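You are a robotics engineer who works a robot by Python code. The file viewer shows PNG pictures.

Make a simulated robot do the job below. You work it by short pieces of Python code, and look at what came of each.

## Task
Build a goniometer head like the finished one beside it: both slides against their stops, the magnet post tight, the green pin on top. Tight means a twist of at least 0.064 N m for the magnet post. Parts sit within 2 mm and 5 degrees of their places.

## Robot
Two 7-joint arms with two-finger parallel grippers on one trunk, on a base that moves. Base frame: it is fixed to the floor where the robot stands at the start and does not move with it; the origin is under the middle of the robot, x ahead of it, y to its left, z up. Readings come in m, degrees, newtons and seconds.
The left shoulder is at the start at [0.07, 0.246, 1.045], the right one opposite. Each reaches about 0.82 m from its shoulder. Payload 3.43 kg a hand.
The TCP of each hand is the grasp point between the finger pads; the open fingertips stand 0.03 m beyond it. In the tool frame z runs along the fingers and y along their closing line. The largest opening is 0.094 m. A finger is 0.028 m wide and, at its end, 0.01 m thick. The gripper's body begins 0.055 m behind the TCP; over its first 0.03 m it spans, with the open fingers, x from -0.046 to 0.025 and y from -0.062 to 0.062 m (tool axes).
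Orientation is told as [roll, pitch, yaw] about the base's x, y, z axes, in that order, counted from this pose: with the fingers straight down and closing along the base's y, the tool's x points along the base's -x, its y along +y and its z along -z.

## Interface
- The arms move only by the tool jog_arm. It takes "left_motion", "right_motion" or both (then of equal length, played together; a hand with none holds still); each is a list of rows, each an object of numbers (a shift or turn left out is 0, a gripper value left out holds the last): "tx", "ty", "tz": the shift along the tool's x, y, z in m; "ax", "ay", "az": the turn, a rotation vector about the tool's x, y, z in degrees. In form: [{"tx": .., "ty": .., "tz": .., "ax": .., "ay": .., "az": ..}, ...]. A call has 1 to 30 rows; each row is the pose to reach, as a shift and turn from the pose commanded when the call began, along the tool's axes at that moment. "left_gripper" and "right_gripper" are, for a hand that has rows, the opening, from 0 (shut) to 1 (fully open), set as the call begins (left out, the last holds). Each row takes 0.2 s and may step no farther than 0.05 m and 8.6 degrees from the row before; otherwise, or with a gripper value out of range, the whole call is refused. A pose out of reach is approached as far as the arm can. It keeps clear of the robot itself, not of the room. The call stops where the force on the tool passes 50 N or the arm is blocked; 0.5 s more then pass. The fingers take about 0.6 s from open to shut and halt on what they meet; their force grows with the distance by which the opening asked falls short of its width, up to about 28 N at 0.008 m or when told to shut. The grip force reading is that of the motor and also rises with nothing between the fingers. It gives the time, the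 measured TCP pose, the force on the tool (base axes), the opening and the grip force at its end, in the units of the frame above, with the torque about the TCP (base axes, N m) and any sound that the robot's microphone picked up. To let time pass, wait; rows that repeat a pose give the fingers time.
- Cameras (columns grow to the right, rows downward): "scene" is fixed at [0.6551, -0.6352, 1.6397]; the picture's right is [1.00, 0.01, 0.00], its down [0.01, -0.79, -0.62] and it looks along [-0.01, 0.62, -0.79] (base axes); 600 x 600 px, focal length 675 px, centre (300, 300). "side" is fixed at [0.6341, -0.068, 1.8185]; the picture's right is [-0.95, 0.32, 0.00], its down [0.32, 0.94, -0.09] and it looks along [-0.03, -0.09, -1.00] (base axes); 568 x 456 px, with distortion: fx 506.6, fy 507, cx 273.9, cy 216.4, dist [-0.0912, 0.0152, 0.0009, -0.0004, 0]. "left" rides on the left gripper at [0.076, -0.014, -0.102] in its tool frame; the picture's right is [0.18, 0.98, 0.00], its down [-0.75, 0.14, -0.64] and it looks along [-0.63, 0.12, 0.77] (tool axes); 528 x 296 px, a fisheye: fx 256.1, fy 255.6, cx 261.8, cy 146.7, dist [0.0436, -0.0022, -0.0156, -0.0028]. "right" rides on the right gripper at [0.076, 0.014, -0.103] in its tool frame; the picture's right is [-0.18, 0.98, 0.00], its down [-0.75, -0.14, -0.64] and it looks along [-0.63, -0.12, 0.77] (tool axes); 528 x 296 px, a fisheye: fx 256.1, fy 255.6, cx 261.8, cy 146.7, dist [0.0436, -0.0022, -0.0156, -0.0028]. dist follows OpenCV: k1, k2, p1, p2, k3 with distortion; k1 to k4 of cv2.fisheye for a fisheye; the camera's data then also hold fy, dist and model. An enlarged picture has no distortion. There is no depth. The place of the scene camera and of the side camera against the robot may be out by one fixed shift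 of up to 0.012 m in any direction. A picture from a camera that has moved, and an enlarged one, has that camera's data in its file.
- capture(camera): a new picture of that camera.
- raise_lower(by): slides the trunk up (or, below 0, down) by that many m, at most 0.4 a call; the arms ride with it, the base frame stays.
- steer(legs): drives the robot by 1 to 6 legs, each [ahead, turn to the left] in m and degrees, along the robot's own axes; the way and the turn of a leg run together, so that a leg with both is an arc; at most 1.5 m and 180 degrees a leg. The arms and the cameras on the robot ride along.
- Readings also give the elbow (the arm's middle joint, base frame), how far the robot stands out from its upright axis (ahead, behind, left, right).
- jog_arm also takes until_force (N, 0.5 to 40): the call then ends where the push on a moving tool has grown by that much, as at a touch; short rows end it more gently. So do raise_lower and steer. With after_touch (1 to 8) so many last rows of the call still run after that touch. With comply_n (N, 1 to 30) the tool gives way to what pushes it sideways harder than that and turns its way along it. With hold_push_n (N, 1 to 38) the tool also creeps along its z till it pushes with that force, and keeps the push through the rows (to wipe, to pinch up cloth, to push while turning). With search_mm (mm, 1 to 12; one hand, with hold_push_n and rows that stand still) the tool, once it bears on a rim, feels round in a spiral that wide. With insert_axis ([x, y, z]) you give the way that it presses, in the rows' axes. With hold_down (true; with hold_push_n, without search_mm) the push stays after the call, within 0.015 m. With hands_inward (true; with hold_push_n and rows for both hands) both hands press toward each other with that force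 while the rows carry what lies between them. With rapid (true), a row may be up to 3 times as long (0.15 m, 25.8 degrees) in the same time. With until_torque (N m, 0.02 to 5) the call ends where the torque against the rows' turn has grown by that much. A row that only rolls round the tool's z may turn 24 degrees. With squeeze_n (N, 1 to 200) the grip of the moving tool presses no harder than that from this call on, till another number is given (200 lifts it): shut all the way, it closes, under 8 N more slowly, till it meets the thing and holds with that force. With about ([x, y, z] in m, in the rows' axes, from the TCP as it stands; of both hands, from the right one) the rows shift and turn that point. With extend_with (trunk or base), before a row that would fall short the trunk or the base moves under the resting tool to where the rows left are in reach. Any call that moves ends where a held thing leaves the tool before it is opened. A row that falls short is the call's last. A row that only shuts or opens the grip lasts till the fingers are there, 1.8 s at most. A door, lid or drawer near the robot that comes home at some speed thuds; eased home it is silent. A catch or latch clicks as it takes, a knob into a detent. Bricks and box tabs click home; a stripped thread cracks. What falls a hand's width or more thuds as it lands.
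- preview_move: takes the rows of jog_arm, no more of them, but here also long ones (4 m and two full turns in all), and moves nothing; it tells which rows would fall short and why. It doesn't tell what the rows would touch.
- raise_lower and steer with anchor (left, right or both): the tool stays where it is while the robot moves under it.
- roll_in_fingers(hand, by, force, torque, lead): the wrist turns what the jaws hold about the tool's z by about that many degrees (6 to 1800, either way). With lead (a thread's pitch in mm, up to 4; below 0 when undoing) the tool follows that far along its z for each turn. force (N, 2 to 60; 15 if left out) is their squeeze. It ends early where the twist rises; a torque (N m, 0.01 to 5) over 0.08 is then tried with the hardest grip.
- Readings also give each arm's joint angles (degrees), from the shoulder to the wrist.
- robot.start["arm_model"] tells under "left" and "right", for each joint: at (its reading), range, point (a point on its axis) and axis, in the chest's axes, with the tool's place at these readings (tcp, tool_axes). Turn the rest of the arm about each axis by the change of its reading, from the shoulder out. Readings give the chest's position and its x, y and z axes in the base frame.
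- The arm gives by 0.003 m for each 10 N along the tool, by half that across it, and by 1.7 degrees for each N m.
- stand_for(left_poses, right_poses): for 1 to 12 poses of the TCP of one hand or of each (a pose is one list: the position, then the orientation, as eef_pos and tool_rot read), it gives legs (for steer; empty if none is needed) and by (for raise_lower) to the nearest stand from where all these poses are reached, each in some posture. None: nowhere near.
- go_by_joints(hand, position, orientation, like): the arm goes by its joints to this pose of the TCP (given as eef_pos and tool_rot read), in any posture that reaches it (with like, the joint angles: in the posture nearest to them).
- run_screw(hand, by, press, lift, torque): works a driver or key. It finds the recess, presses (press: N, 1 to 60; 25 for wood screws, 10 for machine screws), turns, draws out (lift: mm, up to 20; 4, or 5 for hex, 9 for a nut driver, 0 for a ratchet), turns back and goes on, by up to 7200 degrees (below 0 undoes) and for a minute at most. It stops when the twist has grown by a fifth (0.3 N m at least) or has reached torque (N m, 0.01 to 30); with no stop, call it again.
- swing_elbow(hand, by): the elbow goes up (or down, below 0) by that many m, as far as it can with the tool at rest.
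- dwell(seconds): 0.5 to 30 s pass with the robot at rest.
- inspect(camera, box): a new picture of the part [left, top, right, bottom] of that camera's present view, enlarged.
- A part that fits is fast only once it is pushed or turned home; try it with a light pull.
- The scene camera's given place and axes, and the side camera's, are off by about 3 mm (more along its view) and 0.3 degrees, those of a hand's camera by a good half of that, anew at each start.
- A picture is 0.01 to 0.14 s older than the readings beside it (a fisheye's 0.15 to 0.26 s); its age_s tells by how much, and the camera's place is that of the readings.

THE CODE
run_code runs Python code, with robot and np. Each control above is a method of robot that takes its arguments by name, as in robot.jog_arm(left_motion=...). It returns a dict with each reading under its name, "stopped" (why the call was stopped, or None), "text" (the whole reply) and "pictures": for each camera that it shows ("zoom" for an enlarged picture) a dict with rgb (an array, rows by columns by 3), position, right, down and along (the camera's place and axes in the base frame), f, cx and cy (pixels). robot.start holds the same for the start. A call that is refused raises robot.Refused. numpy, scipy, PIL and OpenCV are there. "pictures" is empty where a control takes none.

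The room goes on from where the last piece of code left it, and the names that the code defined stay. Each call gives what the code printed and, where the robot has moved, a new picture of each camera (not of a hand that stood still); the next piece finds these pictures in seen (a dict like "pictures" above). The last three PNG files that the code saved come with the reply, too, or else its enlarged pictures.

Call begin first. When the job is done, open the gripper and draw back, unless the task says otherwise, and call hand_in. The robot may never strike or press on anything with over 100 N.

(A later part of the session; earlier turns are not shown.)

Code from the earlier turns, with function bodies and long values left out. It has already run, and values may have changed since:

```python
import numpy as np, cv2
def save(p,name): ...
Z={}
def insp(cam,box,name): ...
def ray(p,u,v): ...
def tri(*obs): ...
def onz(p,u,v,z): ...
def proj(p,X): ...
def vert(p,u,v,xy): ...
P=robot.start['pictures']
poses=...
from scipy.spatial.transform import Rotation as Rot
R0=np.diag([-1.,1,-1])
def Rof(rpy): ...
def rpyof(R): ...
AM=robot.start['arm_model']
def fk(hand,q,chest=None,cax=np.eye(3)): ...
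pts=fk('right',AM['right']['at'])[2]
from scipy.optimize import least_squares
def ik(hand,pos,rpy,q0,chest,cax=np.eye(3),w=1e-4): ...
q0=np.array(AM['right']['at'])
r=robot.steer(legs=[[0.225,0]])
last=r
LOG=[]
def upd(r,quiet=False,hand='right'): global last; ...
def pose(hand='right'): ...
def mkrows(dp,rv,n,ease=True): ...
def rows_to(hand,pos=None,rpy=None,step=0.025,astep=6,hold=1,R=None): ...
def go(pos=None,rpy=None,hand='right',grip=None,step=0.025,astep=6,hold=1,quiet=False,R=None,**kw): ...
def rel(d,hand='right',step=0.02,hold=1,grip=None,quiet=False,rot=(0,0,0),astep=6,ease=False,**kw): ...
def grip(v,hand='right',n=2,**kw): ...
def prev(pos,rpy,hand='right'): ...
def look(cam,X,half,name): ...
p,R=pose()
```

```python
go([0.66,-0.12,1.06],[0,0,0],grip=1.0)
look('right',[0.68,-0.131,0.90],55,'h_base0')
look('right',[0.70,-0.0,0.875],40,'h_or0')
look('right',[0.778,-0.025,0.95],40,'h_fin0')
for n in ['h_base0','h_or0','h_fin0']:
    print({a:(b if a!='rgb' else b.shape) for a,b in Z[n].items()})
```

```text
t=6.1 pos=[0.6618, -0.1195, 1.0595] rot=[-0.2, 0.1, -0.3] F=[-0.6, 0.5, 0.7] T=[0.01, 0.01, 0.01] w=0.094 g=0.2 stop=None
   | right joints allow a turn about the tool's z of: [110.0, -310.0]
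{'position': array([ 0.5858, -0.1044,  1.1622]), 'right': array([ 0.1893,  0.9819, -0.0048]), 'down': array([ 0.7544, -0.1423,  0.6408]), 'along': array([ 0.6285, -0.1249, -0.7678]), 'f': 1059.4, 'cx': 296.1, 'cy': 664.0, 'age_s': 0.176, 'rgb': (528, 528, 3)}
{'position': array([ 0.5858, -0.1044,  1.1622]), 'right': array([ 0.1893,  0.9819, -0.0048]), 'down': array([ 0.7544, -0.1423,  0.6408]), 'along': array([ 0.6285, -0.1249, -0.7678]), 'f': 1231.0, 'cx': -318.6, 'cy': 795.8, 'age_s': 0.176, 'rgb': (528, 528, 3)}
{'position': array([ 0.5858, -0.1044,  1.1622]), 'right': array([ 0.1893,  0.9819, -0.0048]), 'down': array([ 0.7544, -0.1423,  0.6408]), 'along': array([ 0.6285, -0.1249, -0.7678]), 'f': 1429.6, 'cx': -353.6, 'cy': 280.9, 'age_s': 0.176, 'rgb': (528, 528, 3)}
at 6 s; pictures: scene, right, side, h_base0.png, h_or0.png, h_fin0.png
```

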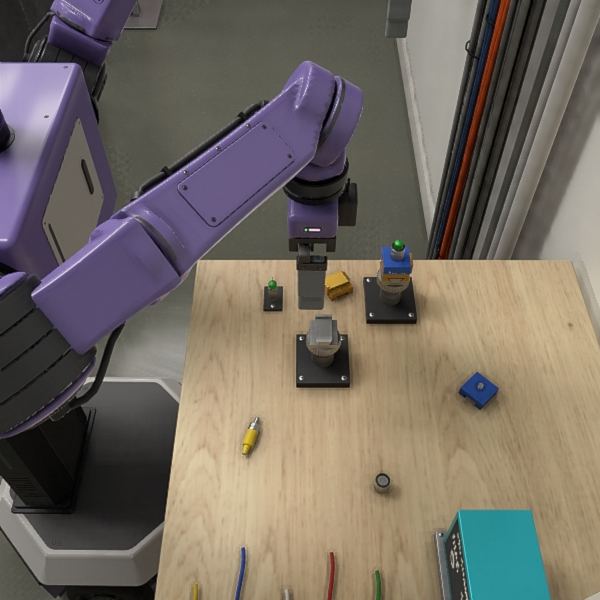

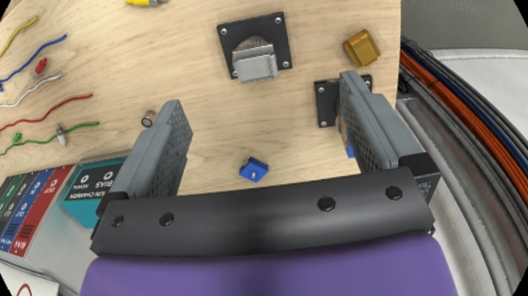

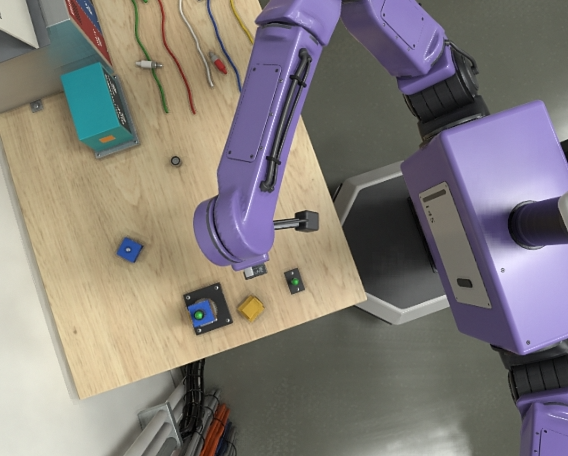

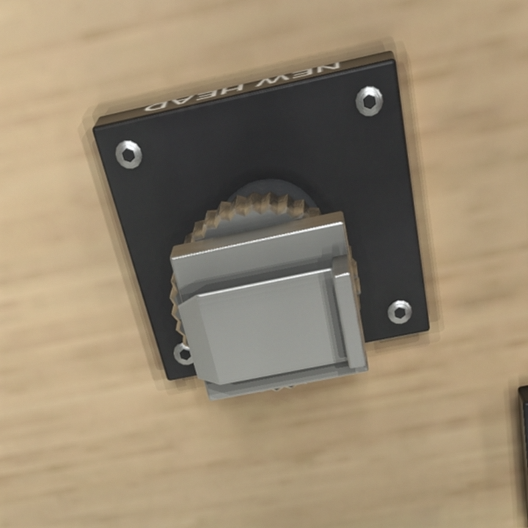

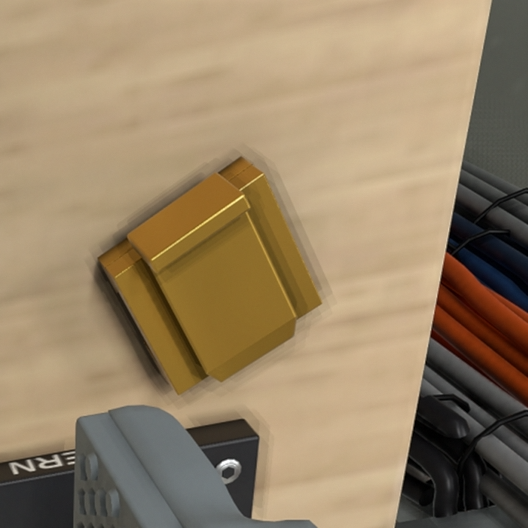

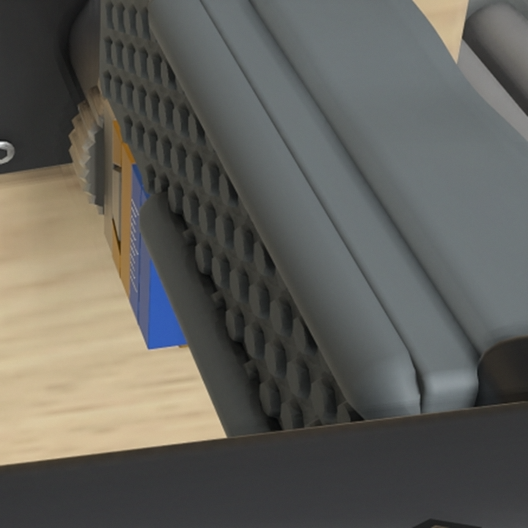

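```python
H=Z['h_base0']
W={'scr--':[0.6529,-0.1632,0.8734],'scr+-':[0.7086,-0.1625,0.8733],'scr-+':[0.6521,-0.0995,0.8735],'scr++':[0.7079,-0.0988,0.8732],
'blk--':[0.6625,-0.1485,0.9293],'blk-+':[0.6624,-0.1092,0.9293],'blk+-':[0.6982,-0.1485,0.9298],'blk++':[0.6978,-0.1092,0.9298]}
obs={'scr--':(128,155),'scr-+':(369,101),'scr++':(399,312),'scr+-':(185,354),'blk--':(171,258),'blk-+':(344,223),'blk+-':(210,400),'blk++':(368,370)}
for k,uv in obs.items():
    print(k,onz(H,*uv,W[k][2])-W[k])
def f(s): return np.concatenate([proj(H,np.array(W[k])+s)[0]-uv for k,uv in obs.items()])
s=least_squares(f,np.zeros(3)); print(s.x,s.fun.round(1))
for i in range(3):
    r=robot.dwell(seconds=0.5); upd(r)
print(fk('right',last['right_joint angles'],np.array(last['chest position']),np.array(last['chest axes']).T)[0])
for l in LOG: print(l['right_eef_pos'],fk('right',l['right_joint angles'],np.array(l['chest position']),np.array(l['chest axes']).T)[0],l['chest position'])
```

```text
scr-- [-0.0037  0.0018  0.    ]
scr-+ [-0.0036 -0.0001  0.    ]
scr++ [-0.0054 -0.0004  0.    ]
scr+- [-0.0054  0.0018  0.    ]
blk-- [-0.0038  0.0013  0.    ]
blk-+ [-0.0039  0.      0.    ]
blk+- [-0.0058  0.0017  0.    ]
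blk++ [-0.0059  0.0002  0.    ]
[-0.0014 -0.0001 -0.0092] [ 0.1  1.  -0.4  1.1  0.4  0.7 -0.   0.8  0.8 -2.6 -0.1 -1.9 -0.3  0.7
 -0.4  0.9]
t=6.6 pos=[0.6618, -0.1196, 1.0595] rot=[-0.2, 0.1, -0.3] F=[-0.2, -0.7, -0.5] T=[0.01, 0.02, 0.02] w=0.094 g=0.0 stop=None
t=7.1 pos=[0.6618, -0.1196, 1.0595] rot=[-0.2, 0.1, -0.3] F=[0.3, 0.8, -0.2] T=[-0.01, 0.0, -0.05] w=0.094 g=0.0 stop=None
t=7.6 pos=[0.6618, -0.1196, 1.0595] rot=[-0.2, 0.1, -0.3] F=[1.4, -0.3, -0.4] T=[0.0, 0.02, 0.0] w=0.094 g=0.1 stop=None
[ 0.6618 -0.1175  1.06  ]
[0.6175, -0.2803, 1.0008] [ 0.6178 -0.2808  0.9995] [0.2252, 0.0003, 1.0439]
[0.6618, -0.1195, 1.0595] [ 0.6614 -0.1174  1.0597] [0.225, 0.0017, 1.0441]
[0.6618, -0.1196, 1.0595] [ 0.6617 -0.1171  1.0598] [0.225, 0.0019, 1.0441]
[0.6618, -0.1196, 1.0595] [ 0.6618 -0.1175  1.06  ] [0.225, 0.0019, 1.0441]
[0.6618, -0.1196, 1.0595] [ 0.6618 -0.1175  1.06  ] [0.225, 0.0019, 1.0441]
at 8 s; pictures: scene, side
```

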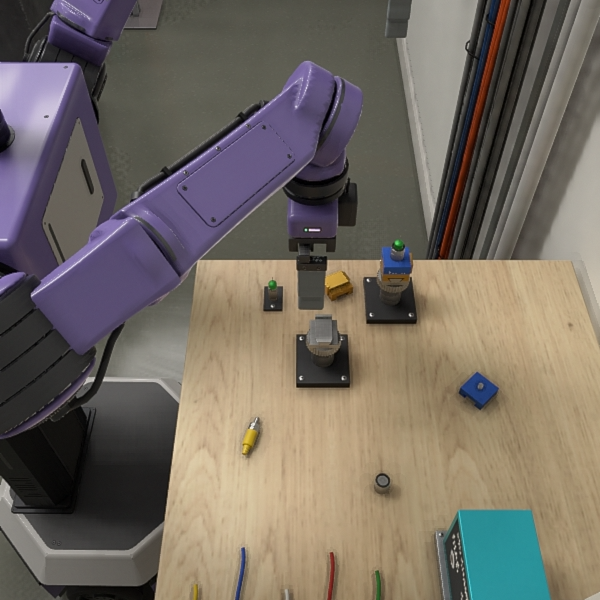

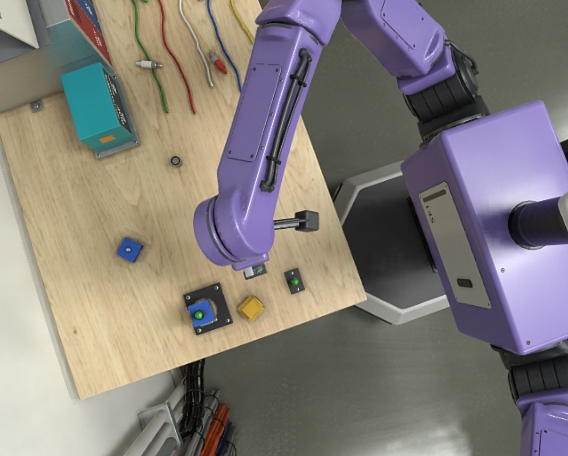

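```python
CMD={'right':[np.array([0.6614,-0.1197,1.0596]),Rof([-0.13,0.07,-0.17])],'left':list(pose('left'))}
RES=[]
def cmdrows(hand,pos,R,step,astep,hold,ease=True,rv=None):
    p,Rc=CMD[hand]
    dp=Rc.T@(np.array(pos)-p)
    if rv is None: rv=Rot.from_matrix(Rc.T@R).as_rotvec(degrees=True)
    n=int(max(1,np.ceil(np.linalg.norm(dp)/step-1e-6),np.ceil(np.linalg.norm(rv)/astep-1e-6)))
    n=min(n,30-hold)
    rows=mkrows(dp,rv,n,ease)
    return rows+[rows[-1]]*hold
def go(pos=None,rpy=None,hand='right',grip=None,step=0.025,astep=6,hold=1,quiet=False,R=None,ease=True,**kw):
    p,Rc=CMD[hand]
    pos=p.copy() if pos is None else np.array(pos,float)
    R=R if R is not None else (Rc if rpy is None else Rof(rpy))
    a={hand+'_motion':cmdrows(hand,pos,R,step,astep,hold,ease)}
    if grip is not None: a[hand+'_gripper']=grip
    r=upd(robot.jog_arm(**a,**kw),quiet,hand)
    pm,Rm=pose(hand)
    if r['stopped'] is None and np.linalg.norm(pm-pos)<0.006 and not any(k in kw for k in ('comply_n','hold_push_n')):
        CMD[hand]=[pos,R]
        e=(pm-pos)*1000; er=Rot.from_matrix(Rm@R.T).as_rotvec(degrees=True); RES.append((hand,e,er))
        if not quiet: print('   meas-cmd mm',e.round(1),'deg',er.round(2))
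    else:
        CMD[hand]=[pm,Rm if (np.linalg.norm(R-Rc)>1e-6 or 'comply_n' in kw) else Rc]; print('   CMD reset to measured')
    return r
def rel(d,hand='right',rot=(0,0,0),ease=False,**kw):
    p,Rc=CMD[hand]
    return go(p+np.array(d,float),R=Rot.from_rotvec(rot,degrees=True).as_matrix()@Rc,hand=hand,ease=ease,**kw)
def prev(pos,rpy,hand='right'):
    print(robot.preview_move(**{hand+'_motion':cmdrows(hand,pos,Rof(rpy),0.025,6,1)})['text'])
go([0.68,-0.125,1.05],[0,0,90])
look('right',[0.68,-0.131,0.90],55,'h_base90')
print(last['right_joint angles'])
go([0.68,-0.137,1.05],[0,0,0])
look('right',[0.68,-0.131,0.90],55,'h_base00')
go([0.68,-0.137,1.05],[0,0,-90])
look('right',[0.68,-0.131,0.90],55,'h_basem90')
print(last['right_joint angles'])
```

```text
t=11.2 pos=[0.6802, -0.1261, 1.0496] rot=[0.0, 0.3, 89.9] F=[-0.3, -0.7, -0.2] T=[0.0, -0.04, -0.02] w=0.094 g=0.1 stop=None
   | right joints allow a turn about the tool's z of: [210.0, -220.0]
   meas-cmd mm [ 0.2 -1.1 -0.4] deg [-0.3  0.  -0.1]
[122.8, 38.6, 82.9, 100.1, -20.0, -122.8, 14.9]
t=14.9 pos=[0.682, -0.1375, 1.0502] rot=[-0.1, 0.1, 0.0] F=[0.5, 0.1, 0.7] T=[-0.04, -0.01, -0.01] w=0.094 g=0.0 stop=None
   | right joints allow a turn about the tool's z of: [120.0, -310.0]
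   meas-cmd mm [ 2.  -0.5  0.2] deg [-0.1  0.1  0. ]
t=18.3 pos=[0.6799, -0.1373, 1.0492] rot=[-0.2, -0.2, -89.7] F=[-0.1, -0.7, 0.0] T=[0.0, 0.01, 0.04] w=0.094 g=0.0 stop=None
   | right joints allow a turn about the tool's z of: [30.0, -360.0]
   meas-cmd mm [-0.1 -0.3 -0.8] deg [-0.2  0.2  0.3]
[159.5, 21.4, 36.5, 100.8, -2.9, -90.9, 155.9]
at 18 s; pictures: scene, right, side, h_base90.png, h_base00.png, h_basem90.png
```

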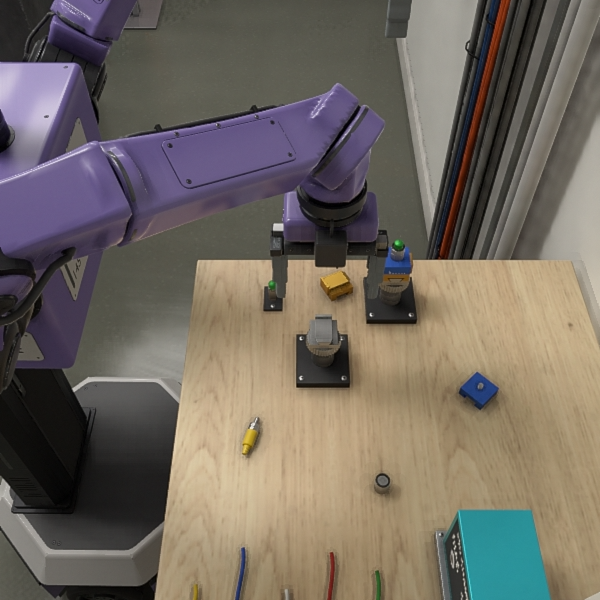

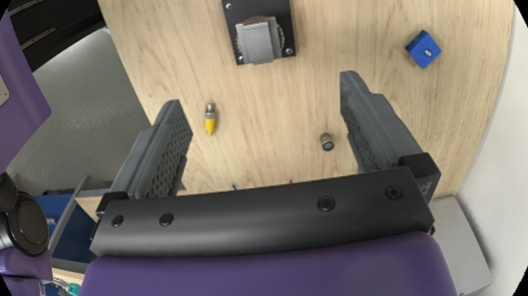

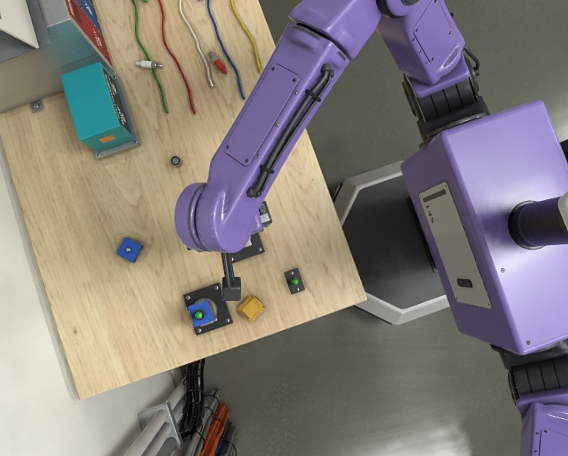

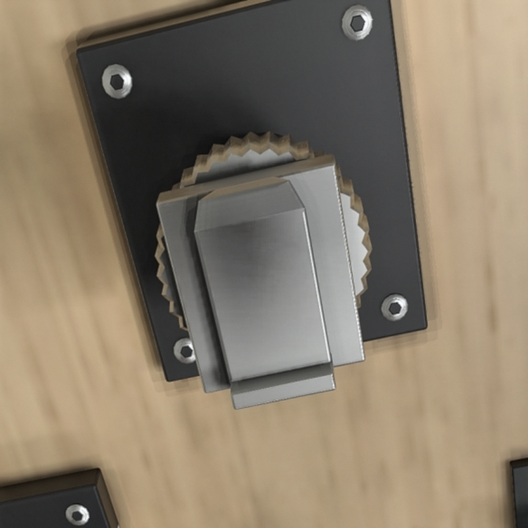

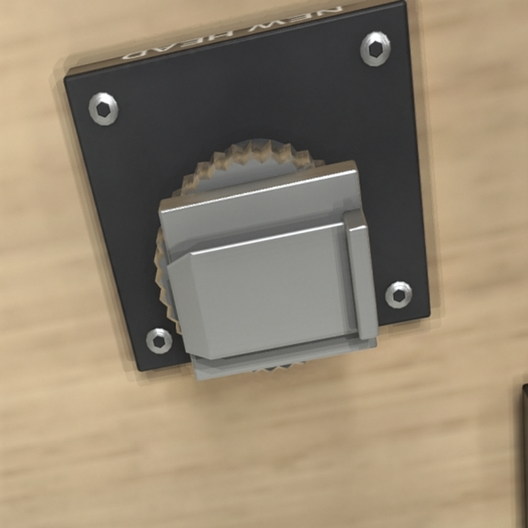

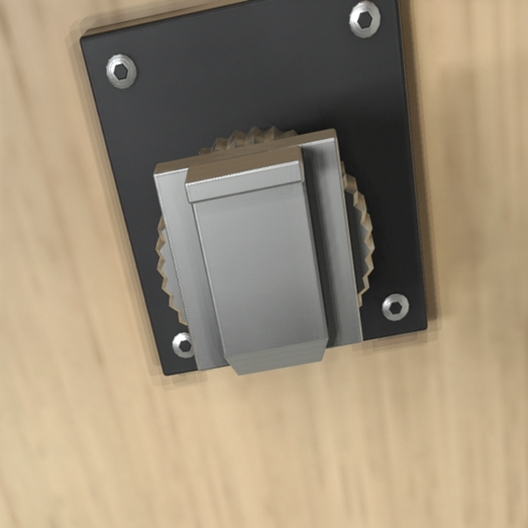

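```python
OBS={
'h_base0':{'scr--':(128,155),'scr-+':(369,101),'scr++':(399,312),'scr+-':(185,354),'blk--':(171,258),'blk-+':(344,223),'blk+-':(210,400),'blk++':(368,370),'rail--':(198,294),'rail+-':(219,385)},
'h_base90':{'scr+-':(117,81),'scr--':(357,22),'scr-+':(395,307),'scr++':(186,350),'blk+-':(158,205),'blk--':(335,165),'blk-+':(365,361),'blk++':(205,393),'stop++':(234,408),'stop-+':(335,389),'rail+-':(195,232),'rail--':(305,208)},
'h_base00':{'scr--':(103,109),'scr-+':(375,48),'scr++':(399,295),'scr+-':(159,341),'blk--':(160,213),'blk-+':(358,172),'blk++':(377,346),'blk+-':(197,380),'rail--':(191,253),'rail+-':(211,359),'stop-+':(367,224),'stop++':(378,336)},
'h_basem90':{'scr-+':(121,71),'scr++':(364,19),'scr+-':(395,307),'scr--':(184,345),'blk-+':(154,174),'blk++':(336,138),'blk+-':(362,341),'blk--':(196,369),'stop-+':(186,184),'stop++':(301,161),'rail--':(224,358),'rail+-':(328,338)},
's_base':{'scr--':(162,467),'scr+-':(414,467),'scr-+':(162,230),'scr++':(404,230),'blk--':(209,269),'blk+-':(378,269),'blk-+':(209,120),'blk++':(372,120),'rail--':(245,232),'rail+-':(345,232),'stop-+':(242,87),'stop++':(342,87)},
't_base':{'scr--':(320,102),'scr+-':(152,160),'scr-+':(387,293),'scr++':(218,352),'blk--':(296,142),'blk+-':(181,180),'blk-+':(338,268),'blk++':(224,306),'rail--':(275,164),'rail+-':(206,186),'stop-+':(313,273),'stop++':(242,297)}}
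def corr(p,c):
    # c: shift (3) and rotvec (3, rad) in the camera's own axes
    q=dict(p); A=np.stack([p['right'],p['down'],p['along']],1)
    U,_,Vt=np.linalg.svd(A); A=U@Vt
    q['position']=p['position']+A@c[:3]
    B=A@Rot.from_rotvec(c[3:6]).as_matrix()
    q['right'],q['down'],q['along']=B.T
    return q
def basemodel(b):
    x,y,z,yaw,sx,sy,sz,bw,by0,by1,rw,ry,rz,sw,stz=b
    M={}
    for a,s in (('-',-1),('+',1)):
        M['scr'+a+'-']=(s*sx,-sy,sz);M['scr'+a+'+']=(s*sx,sy,sz)
        M['blk'+a+'-']=(s*bw,by0,0);M['blk'+a+'+']=(s*bw,by1,0)
        M['rail'+a+'-']=(s*rw,ry,rz);M['stop'+a+'+']=(s*sw,by1,stz)
    Rz=Rot.from_euler('z',yaw).as_matrix()
    return {k:Rz@np.array(v)+[x,y,z] for k,v in M.items()}
b0=np.array([0.68,-0.131,0.922,0,0.028,0.032,-0.056,0.018,-0.018,0.021,0.011,-0.013,0.007,0.011,0.012])
hv=[k for k in OBS if k[0]=='h']
sig=lambda a,b:np.r_[[a]*3,[np.radians(b)]*3]
def unpack(x):
    return x[:15],x[15:21],x[21:27],x[27:33],x[33:].reshape(-1,6)
def f(x):
    b,he,cs,ct,pv=unpack(x); M=basemodel(b); res=[he/sig(0.0018,0.18),cs/sig(0.008,0.3),ct/sig(0.008,0.3),(pv/sig(0.0007,0.15)).ravel()]
    for n,o in OBS.items():
        p=corr(corr(Z[n],he),pv[hv.index(n)]) if n[0]=='h' else corr(Z[n],cs if n[0]=='s' else ct)
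        res.append((proj(p,np.array([M[k] for k in o]))-np.array(list(o.values()))).ravel()/0.8)
    return np.concatenate(res)
s=least_squares(f,np.r_[b0,np.zeros(18+6*len(hv))],x_scale=0.001)
B,HE,CS,CT,pv=unpack(s.x)
sd=np.sqrt(np.diag(np.linalg.inv(s.jac.T@s.jac)))
print('base',B,np.degrees(B[3]));print('sd',sd[:15],np.degrees(sd[3]))
for n,c in (('HE',HE),('CS',CS),('CT',CT)): print(n,c[:3],np.degrees(c[3:]))
print(np.c_[pv[:,:3]*1000,np.degrees(pv[:,3:])].round(2))
print('rms',np.sqrt(np.mean(s.fun[42:]**2))*0.8, np.abs(s.fun[42:]).max())
```

```text
base [ 0.6803 -0.1309  0.9191  0.0083  0.0282  0.0322 -0.0571  0.0178 -0.0177
  0.0219  0.0109 -0.013   0.0072  0.0109  0.0119] 0.4743801366808968
sd [0.0005 0.0006 0.0029 0.0026 0.0002 0.0003 0.0006 0.0001 0.0002 0.0002
 0.0001 0.0002 0.0002 0.0001 0.0002] 0.14849505922425454
HE [ 0.0001 -0.0007 -0.0008] [-0.2645  0.0489 -0.0233]
CS [-0.0005  0.0036  0.0002] [-0.1609 -0.0311 -0.0324]
CT [-0.001   0.0018  0.0011] [0.0462 0.0881 0.1424]
[[ 0.15  0.47  0.05  0.02 -0.    0.05]
 [ 0.16 -0.53 -0.13 -0.03 -0.26  0.35]
 [ 0.12  0.13  0.11 -0.09  0.07 -0.06]
 [-0.41 -0.17 -0.16 -0.09  0.22 -0.37]]
rms 0.682706819553283 3.4921852773673123
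at 18 s; pictures: none, as the robot has not moved
```

```python
go([0.6803,-0.136,0.99],[0,0,-89.5],grip=0.0)
go([0.6803,-0.136,0.968],step=0.008,until_force=3)
look('scene',[0.68,-0.131,0.935],50,'a')
r=rel([0,0,-0.018],step=0.0007,until_force=2.5)
r=upd(robot.dwell(seconds=1))
look('scene',[0.68,-0.131,0.935],50,'b')
look('right',[0.68,-0.131,0.93],50,'c')
```

```text
t=19.5 pos=[0.682, -0.1353, 0.9895] rot=[-0.1, -0.2, -89.3] F=[0.8, 0.8, 0.1] T=[-0.02, 0.01, -0.01] w=0.0 g=21.7 stop=None
   | right joints allow a turn about the tool's z of: [60.0, -360.0]
   meas-cmd mm [ 1.7  0.7 -0.5] deg [-0.2  0.1  0.2]
t=21.1 pos=[0.6807, -0.1363, 0.9678] rot=[-0.1, -0.2, -89.3] F=[0.2, 0.4, -0.9] T=[0.0, 0.0, 0.03] w=0.0 g=21.9 stop=None
   | right joints allow a turn about the tool's z of: [60.0, -360.0]
   meas-cmd mm [ 0.4 -0.3 -0.2] deg [-0.2  0.1  0.2]
t=25.5 pos=[0.68, -0.1353, 0.9575] rot=[-0.1, -0.2, -89.3] F=[0.7, -0.8, 0.5] T=[-0.01, 0.05, 0.02] w=0.0 g=21.7 stop=stopped in row 20 (right hand): the force on the tool changed by as much as was asked; the commanded pose now lies on the row's line, as far along as the tool got
   | right joints allow a turn about the tool's z of: [60.0, -360.0] | stopped in row 20 (right hand): the force on the tool changed by as much as was asked; the commanded pose now lies on the row's line, as far along as the tool got
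   CMD reset to measured
t=26.5 pos=[0.68, -0.1352, 0.9575] rot=[-0.1, -0.2, -89.3] F=[-0.2, -0.3, 0.3] T=[0.01, 0.01, -0.01] w=0.0 g=21.5 stop=None
at 26 s; pictures: scene, right, side, a.png, b.png, c.png
```

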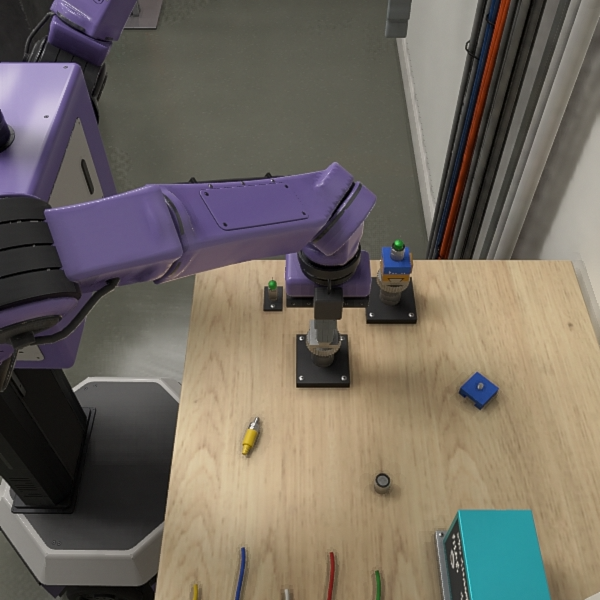

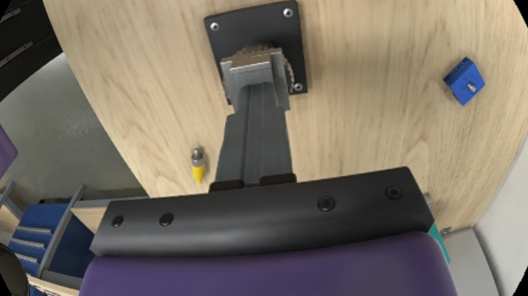

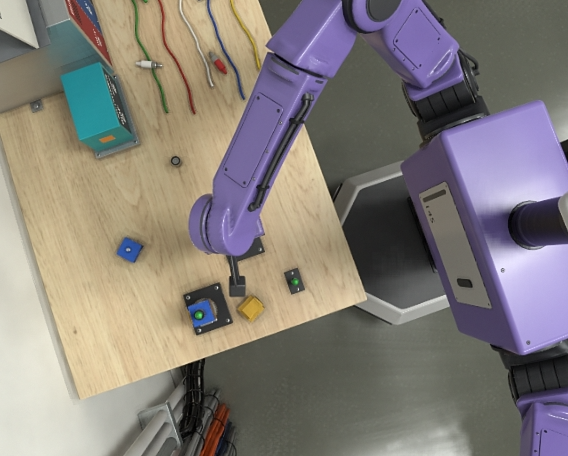

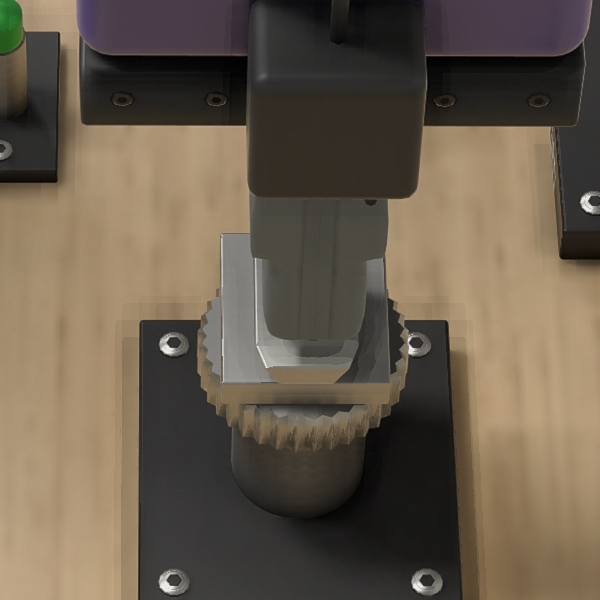

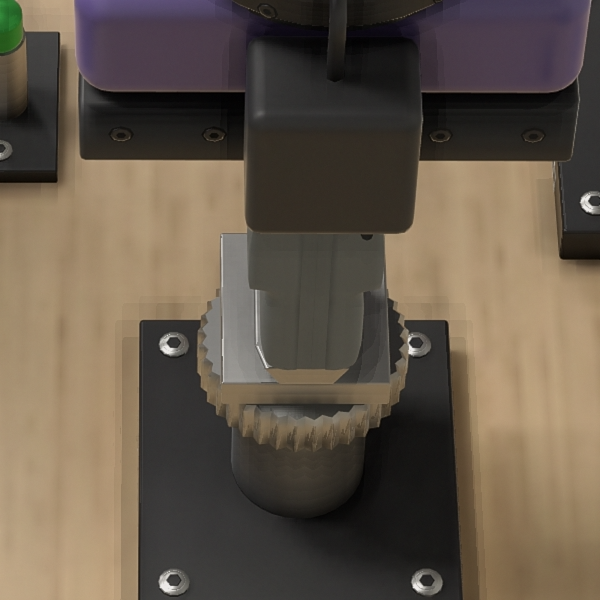

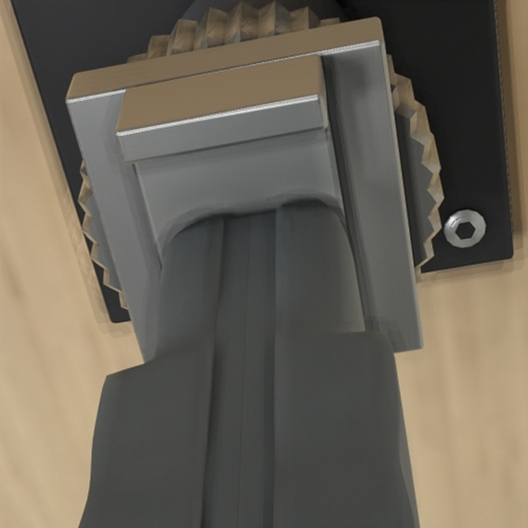

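```python
for i in range(2):
    rel([0,0,-0.0006],hold=5)
rel([0,0,0.012],step=0.006)
go([0.68,-0.136,1.06],grip=0.52)
# refit with the touch
def f2(x): return np.r_[f(x),(x[2]+x[12]-0.9273)/0.0007]
s=least_squares(f2,s.x,x_scale=0.001)
B,HE,CS,CT,pv=unpack(s.x); print(B,np.degrees(B[3]))
for n,c in (('HE',HE),('CS',CS),('CT',CT)): print(n,c[:3],np.degrees(c[3:]))
def C(n):
    p=Z[n] if isinstance(n,str) else n
    if np.linalg.norm(p['position']-P['scene']['position'])<1e-3: return corr(p,CS)
    if np.linalg.norm(p['position']-P['side']['position'])<1e-3: return corr(p,CT)
    return corr(p,HE)
S,T,H=C('s_or'),C('t_or'),C('h_or0')
for n,a,b,c in [('nose-y',(590,278),(76,292),(179,394)),('stop-y',(461,331),(153,207),(113,279)),('nose+y',(519,182),(159,371),(322,304)),('stop+y',None,(237,284),(262,174)),('st1',(394,226),(227,265),(244,195)),('st2',(434,287),(178,217),(146,259))]:
    o=[(T,*b),(H,*c)]+([(S,*a)] if a else [])
    print(n,*tri(*o))
print('blue',[tri((C('s_blue'),*a),(C('t_blue'),*b))[0] for a,b in [((283,189),(289,298)),((415,290),(191,249)),((315,389),(241,151)),((183,286),(340,199))]])
```

```text
t=27.7 pos=[0.68, -0.1353, 0.9575] rot=[-0.1, -0.1, -89.3] F=[-0.2, -0.5, 3.2] T=[0.06, -0.04, 0.03] w=0.0 g=21.5 stop=None
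   | right joints allow a turn about the tool's z of: [60.0, -360.0]
   meas-cmd mm [0.  0.  0.6] deg [-0.1  0.1  0.2]
t=29.0 pos=[0.6799, -0.1353, 0.9575] rot=[0.0, -0.1, -89.3] F=[0.4, -1.1, 5.2] T=[0.03, -0.01, -0.01] w=0.0 g=22.0 stop=None
   | right joints allow a turn about the tool's z of: [60.0, -360.0]
   meas-cmd mm [-0.1  0.   1.2] deg [-0.1 -0.   0.2]
t=30.0 pos=[0.6815, -0.1354, 0.9683] rot=[-0.2, -0.2, -89.3] F=[-0.6, -0.1, 0.1] T=[0.0, -0.03, -0.03] w=0.0 g=21.6 stop=None
   | right joints allow a turn about the tool's z of: [60.0, -360.0]
   meas-cmd mm [ 1.5 -0.1  0. ] deg [-0.2  0.2  0.2]
t=31.4 pos=[0.6798, -0.1357, 1.0595] rot=[-0.1, 0.0, -89.4] F=[-0.4, -0.8, -0.4] T=[-0.01, 0.01, 0.03] w=0.0495 g=0.0 stop=None
   | right joints allow a turn about the tool's z of: [30.0, -360.0]
   meas-cmd mm [-0.2  0.3 -0.5] deg [-0.   0.1  0.1]
[ 0.6802 -0.1309  0.9201  0.0083  0.0281  0.0321 -0.0569  0.0178 -0.0176
  0.0219  0.0109 -0.013   0.0072  0.0109  0.0118] 0.474376328960235
HE [ 0.0001 -0.0003 -0.0011] [-0.2673  0.0485 -0.0235]
CS [-0.0005  0.0032  0.0013] [-0.1558 -0.0308 -0.0326]
CT [-0.0011  0.0018  0.002 ] [0.0473 0.0872 0.1425]
nose-y [ 0.7264 -0.0067  0.865 ] [0.0003, 0.0003, 0.0005]
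stop-y [ 0.6947 -0.024   0.8657] [0.0001, 0.0002, 0.0001]
nose+y [0.7098 0.0247 0.8648] [0.0007, 0.0002, 0.0005]
stop+y [0.6774 0.0069 0.867 ] [0.0, 0.0]
st1 [ 0.6781 -0.0002  0.8768] [0.0002, 0.0003, 0.0003]
st2 [ 0.6878 -0.0194  0.8766] [0.0003, 0.0006, 0.0003]
blue [array([ 0.8867, -0.1517,  0.8643]), array([ 0.9122, -0.1768,  0.8633]), array([ 0.8869, -0.2018,  0.8635]), array([ 0.8614, -0.1768,  0.8641])]
at 31 s; pictures: scene, right, side
```

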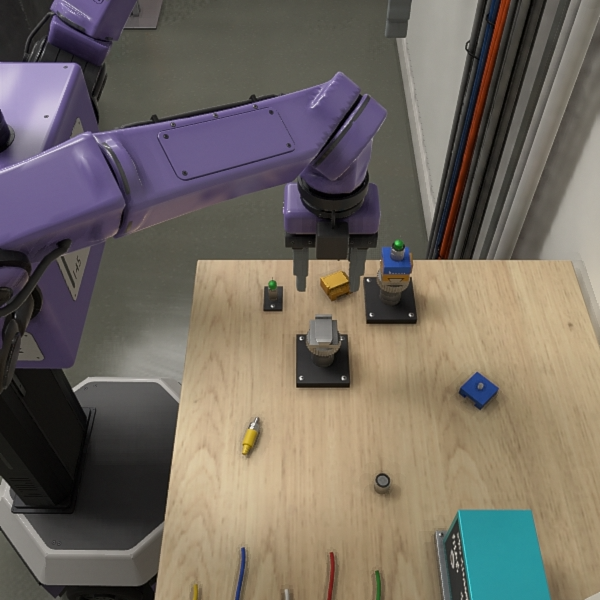

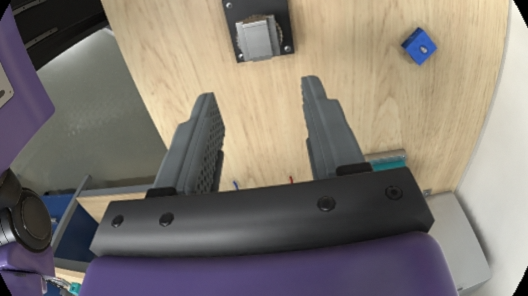

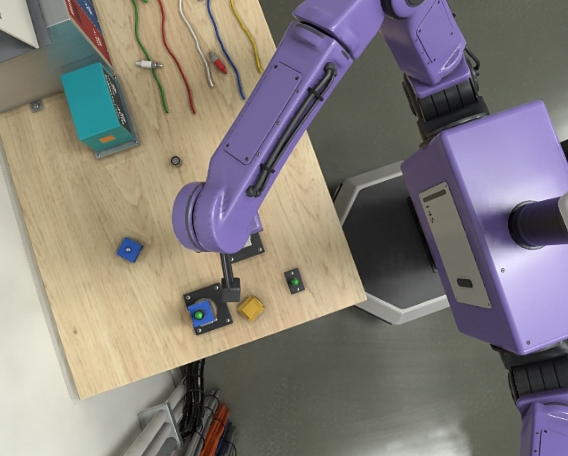

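```python
go([0.69,-0.07,1.07],[0,0,15],astep=7)
prev([0.7003,-0.0008,1.06],[0,0,118.6])
go([0.7003,-0.0008,1.06],[0,0,118.6],astep=7)
print(last['right_joint angles'],last['right_elbow'])
go([0.7003,-0.0008,0.975],step=0.015,until_force=4)
look('right',[0.7021,0.0002,0.865],45,'h_or1')
look('scene',[0.72,0.0,0.93],75,'a')
```

```text
Traceback (most recent call last):
  File "code16", line 1, in <module>
    go([0.69,-0.07,1.07],[0,0,15],astep=7)
    ~~^^^^^^^^^^^^^^^^^^^^^^^^^^^^^^^^^^^^
  File "code12", line 18, in go
    r=upd(robot.jog_arm(**a,**kw),quiet,hand)
          ~~~~~~~~~~~~~^^^^^^^^^^
Refused: row 7 steps farther than a row can; nothing moved
at 31 s; pictures: scene, side
```

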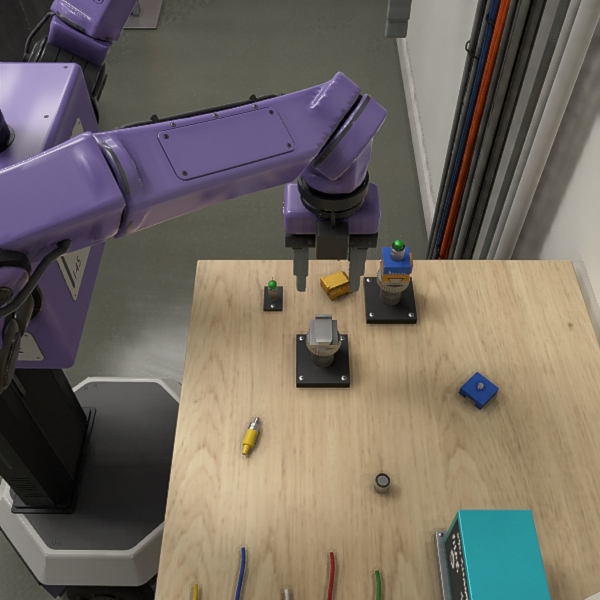

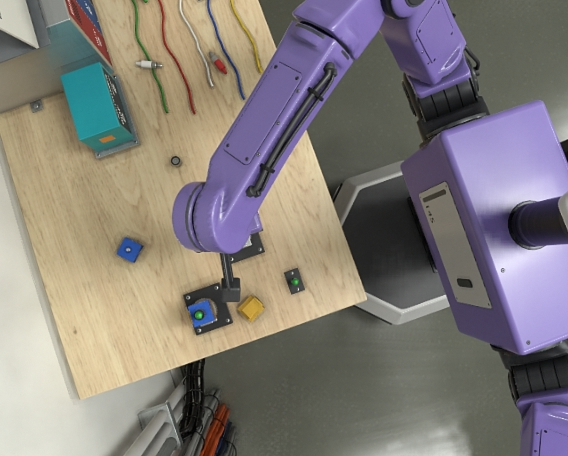

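```python
go([0.69,-0.07,1.07],[0,0,15])
prev([0.7003,-0.0008,1.06],[0,0,118.6])
go([0.7003,-0.0008,1.06],[0,0,118.6])
print(last['right_joint angles'],last['right_elbow'])
go([0.7003,-0.0008,0.975],step=0.015,until_force=4)
look('right',[0.7021,0.0002,0.865],45,'h_or1')
look('scene',[0.72,0.0,0.93],75,'a')
```

```text
t=35.4 pos=[0.6891, -0.0701, 1.0712] rot=[-0.5, -0.1, 15.1] F=[-0.1, 0.2, 0.2] T=[0.0, -0.02, 0.05] w=0.0495 g=0.0 stop=None
   | right joints allow a turn about the tool's z of: [140.0, -300.0]
   meas-cmd mm [-0.9 -0.1  1.2] deg [-0.46 -0.23  0.1 ]
every row is in reach
t=39.6 pos=[0.7007, 0.0002, 1.0576] rot=[0.1, 0.3, 118.4] F=[-0.3, 0.2, -0.8] T=[-0.01, -0.02, -0.02] w=0.0495 g=0.1 stop=None
   | right joints allow a turn about the tool's z of: [230.0, -200.0]
   meas-cmd mm [ 0.4  1.  -2.4] deg [-0.31 -0.06 -0.2 ]
[112.7, 14.9, 95.2, 80.4, -21.9, -131.4, -1.3] [0.5591, -0.293, 1.1581]
t=43.6 pos=[0.6999, -0.0023, 0.9741] rot=[0.0, 0.3, 118.8] F=[0.0, -0.1, -0.1] T=[0.02, 0.03, 0.05] w=0.0495 g=0.0 stop=None
   | right joints allow a turn about the tool's z of: [240.0, -200.0]
   meas-cmd mm [-0.4 -1.5 -0.9] deg [-0.26 -0.14  0.2 ]
at 44 s; pictures: scene, right, side, h_or1.png, a.png
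```

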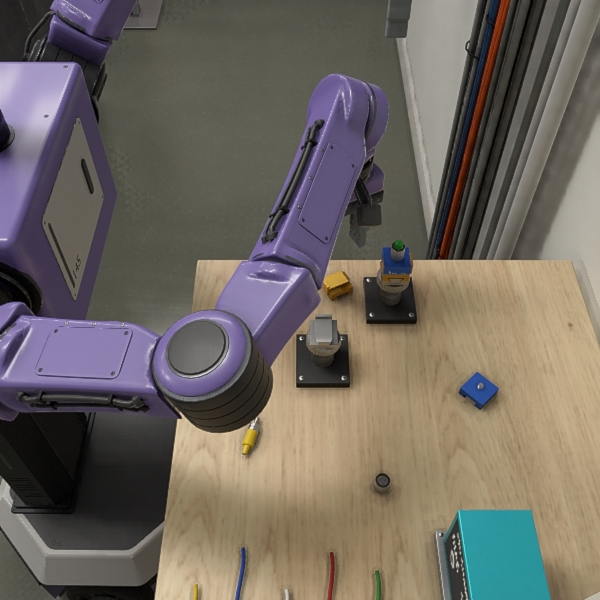

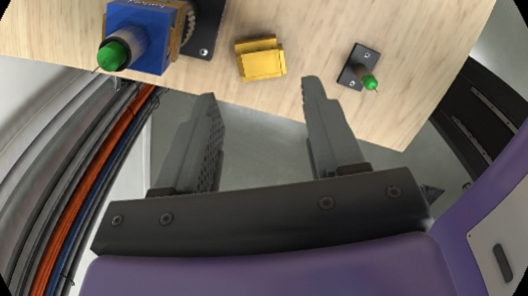

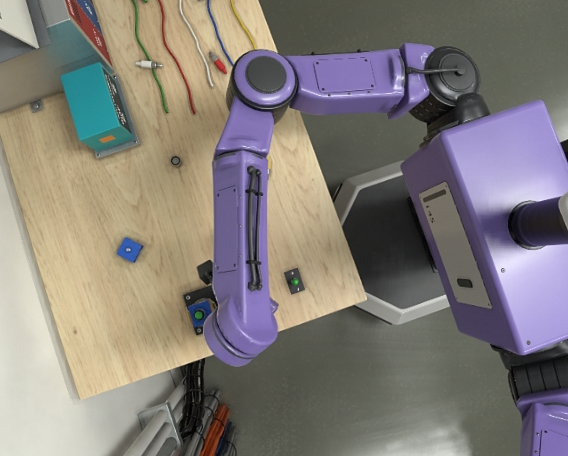

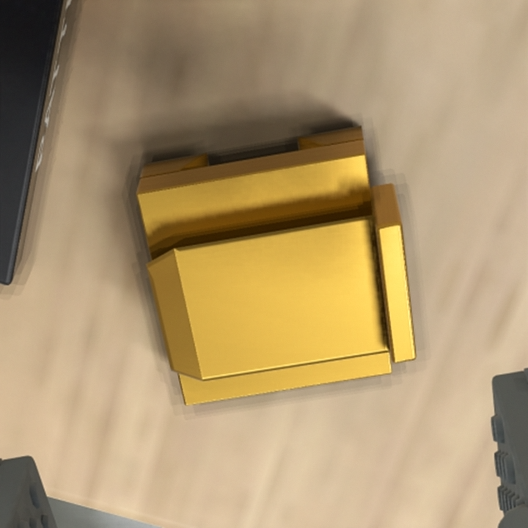

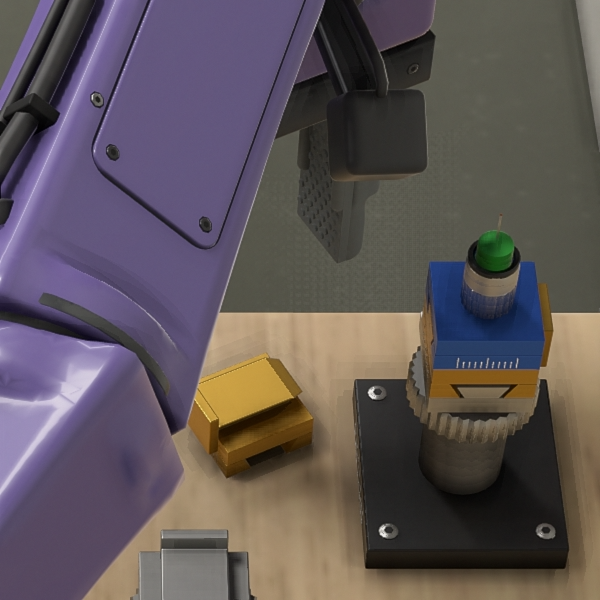

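```python
def intool(X,hand='right'):
    p,R=pose(hand); return (np.array(X)-p)@R
H=C('h_or1')
cs=np.array([onz(H,*uv,0.865) for uv in [(138,194),(366,154),(391,372),(186,404)]])
print(cs,cs.mean(0)); print(intool(cs),intool(cs.mean(0)))
def ang(a,b): return np.degrees(np.arctan2(*(b-a)[1::-1]))
print(ang(cs[1],cs[0]),ang(cs[2],cs[3]),ang(cs[0],cs[3])-90,ang(cs[1],cs[2])-90,[np.linalg.norm(cs[i]-cs[i-1]) for i in range(4)])
st=np.array([onz(H,*uv,0.877) for uv in [(401,225),(415,359)]]);print(intool(st))
go([0.7003,-0.0003,0.925],step=0.01,until_force=4)
look('right',[0.7021,0.0002,0.865],70,'h_or2')
look('scene',[0.73,0.0,0.93],60,'a')
```

```text
[[ 0.7253 -0.0064  0.865 ]
 [ 0.6937 -0.023   0.865 ]
 [ 0.6773  0.0086  0.865 ]
 [ 0.7089  0.0251  0.865 ]] [0.7013 0.0011 0.865 ]
[[ 0.0153 -0.0203  0.1092]
 [ 0.0146  0.0154  0.1092]
 [-0.021   0.0145  0.109 ]
 [-0.0202 -0.0211  0.109 ]] [-0.0028 -0.0028  0.1091]
27.705261200606774 27.61558355657257 27.55077260026664 27.31154609943789 [np.float64(0.03552231164388307), np.float64(0.035734397385401316), np.float64(0.03557872022714346), np.float64(0.03558573920693532)]
[[ 0.0072  0.019   0.0971]
 [-0.014   0.0185  0.097 ]]
t=46.1 pos=[0.7011, -0.002, 0.923] rot=[0.0, 0.3, 118.8] F=[0.3, -0.5, -0.1] T=[0.01, 0.02, -0.03] w=0.0495 g=0.1 stop=None
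   | right joints allow a turn about the tool's z of: [240.0, -190.0]
   meas-cmd mm [ 0.8 -1.7 -2. ] deg [-0.26 -0.14  0.2 ]
at 46 s; pictures: scene, right, side, h_or2.png, a.png
```

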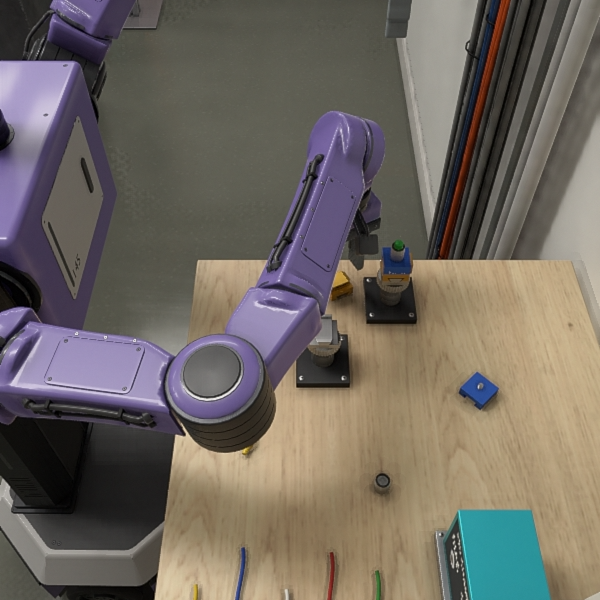

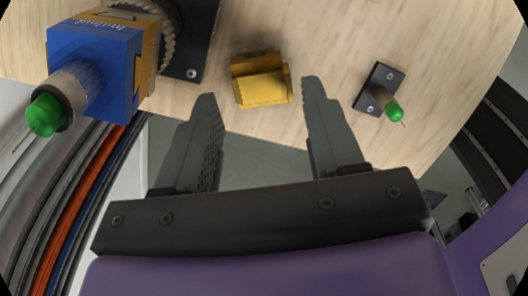

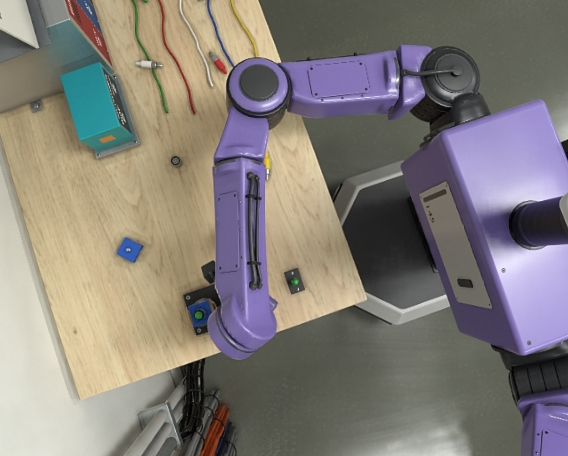

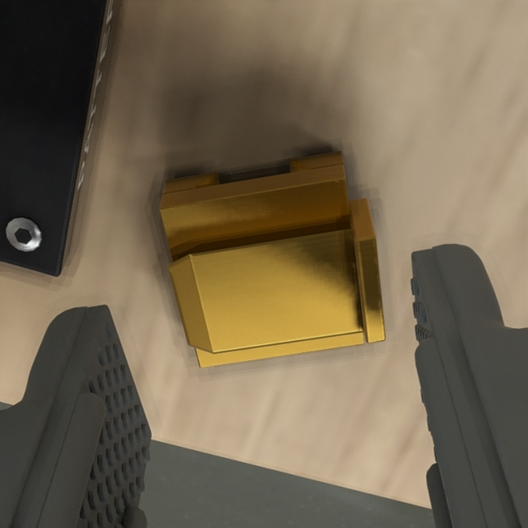

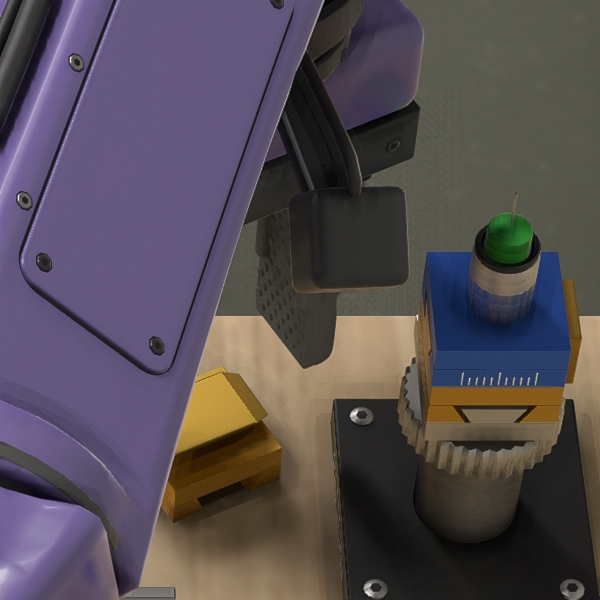

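```python
H=C('h_or2')
cs=np.array([onz(H,*uv,0.865) for uv in [(161,209),(345,179),(200,367)]])
print(cs,(cs[1]+cs[2])/2); print(intool(cs),intool((cs[1]+cs[2])/2),ang(cs[1],cs[0]),ang(cs[0],cs[2])-90)
def ontool(p,u,v,axis,val,hand='right'):
    o,d=ray(p,u,v); pp,R=pose(hand); o=(o-pp)@R; d=d@R; return o+d*(val-o[axis])/d[axis]
print('tips',ontool(H,107,306,2,0.029),ontool(H,412,252,2,0.029))
print('pattern screw',onz(H,23,234,0.8632),'plate corner',onz(H,60,276,0.862),intool(onz(H,60,276,0.862)))
S,T=C('s_fin'),C('t_fin')
FIN=np.array([tri((S,*a),(T,*b))[0] for a,b in [((261,254),(217,197)),((426,254),(104,235)),((411,135),(141,350)),((254,135),(254,311)),((361,63),(158,289))]])
print(FIN,intool(FIN))
```

```text
[[ 0.7257 -0.0083  0.865 ]
 [ 0.6943 -0.0248  0.865 ]
 [ 0.7094  0.0233  0.865 ]] [ 0.7019 -0.0007  0.865 ]
[[ 0.0171 -0.0185  0.0581]
 [ 0.0164  0.0169  0.0581]
 [-0.0185 -0.0195  0.0579]] [-0.001  -0.0013  0.058 ] 27.60640666439148 27.228463975306397
tips [ 0.0133 -0.0261  0.029 ] [0.0136 0.0257 0.029 ]
pattern screw [0.7504 0.0059 0.8632] plate corner [0.7421 0.0132 0.862 ] [ 0.0062 -0.0433  0.061 ]
[[ 0.7608 -0.0426  0.9502]
 [ 0.7971 -0.0428  0.9507]
 [ 0.797  -0.0066  0.9505]
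 [ 0.7612 -0.0067  0.9503]
 [ 0.7792 -0.0244  0.9929]] [[ 0.0645 -0.0328 -0.0268]
 [ 0.0821 -0.0645 -0.0272]
 [ 0.0504 -0.0818 -0.0272]
 [ 0.0332 -0.0503 -0.0271]
 [ 0.0576 -0.0576 -0.0696]]
at 46 s; pictures: none, as the robot has not moved
```

```python
p,R=CMD['right']
tgt=p+R@np.array([-0.001,0.0007,0])
go([tgt[0],tgt[1],0.92],[0,0,117.4])
go([tgt[0],tgt[1],0.885],step=0.003,until_force=3)
look('right',[0.7021,0.0002,0.865],75,'h_or3')
look('scene',[0.73,0.0,0.90],60,'a')
```

```text
t=46.8 pos=[0.6997, -0.0016, 0.9188] rot=[0.1, 0.3, 117.3] F=[-0.4, 0.6, -0.6] T=[0.0, 0.02, 0.02] w=0.0495 g=0.0 stop=None
   | right joints allow a turn about the tool's z of: [240.0, -200.0]
   meas-cmd mm [ 0.5 -1.8 -1.2] deg [-0.31 -0.05 -0.1 ]
t=49.6 pos=[0.7002, -0.0012, 0.8842] rot=[0.1, 0.3, 117.3] F=[-0.2, 0.0, -0.3] T=[0.0, -0.01, -0.01] w=0.0495 g=0.2 stop=None
   | right joints allow a turn about the tool's z of: [230.0, -190.0]
   meas-cmd mm [ 1.  -1.4 -0.8] deg [-0.31 -0.05 -0.1 ]
at 50 s; pictures: scene, right, side, h_or3.png, a.png
```

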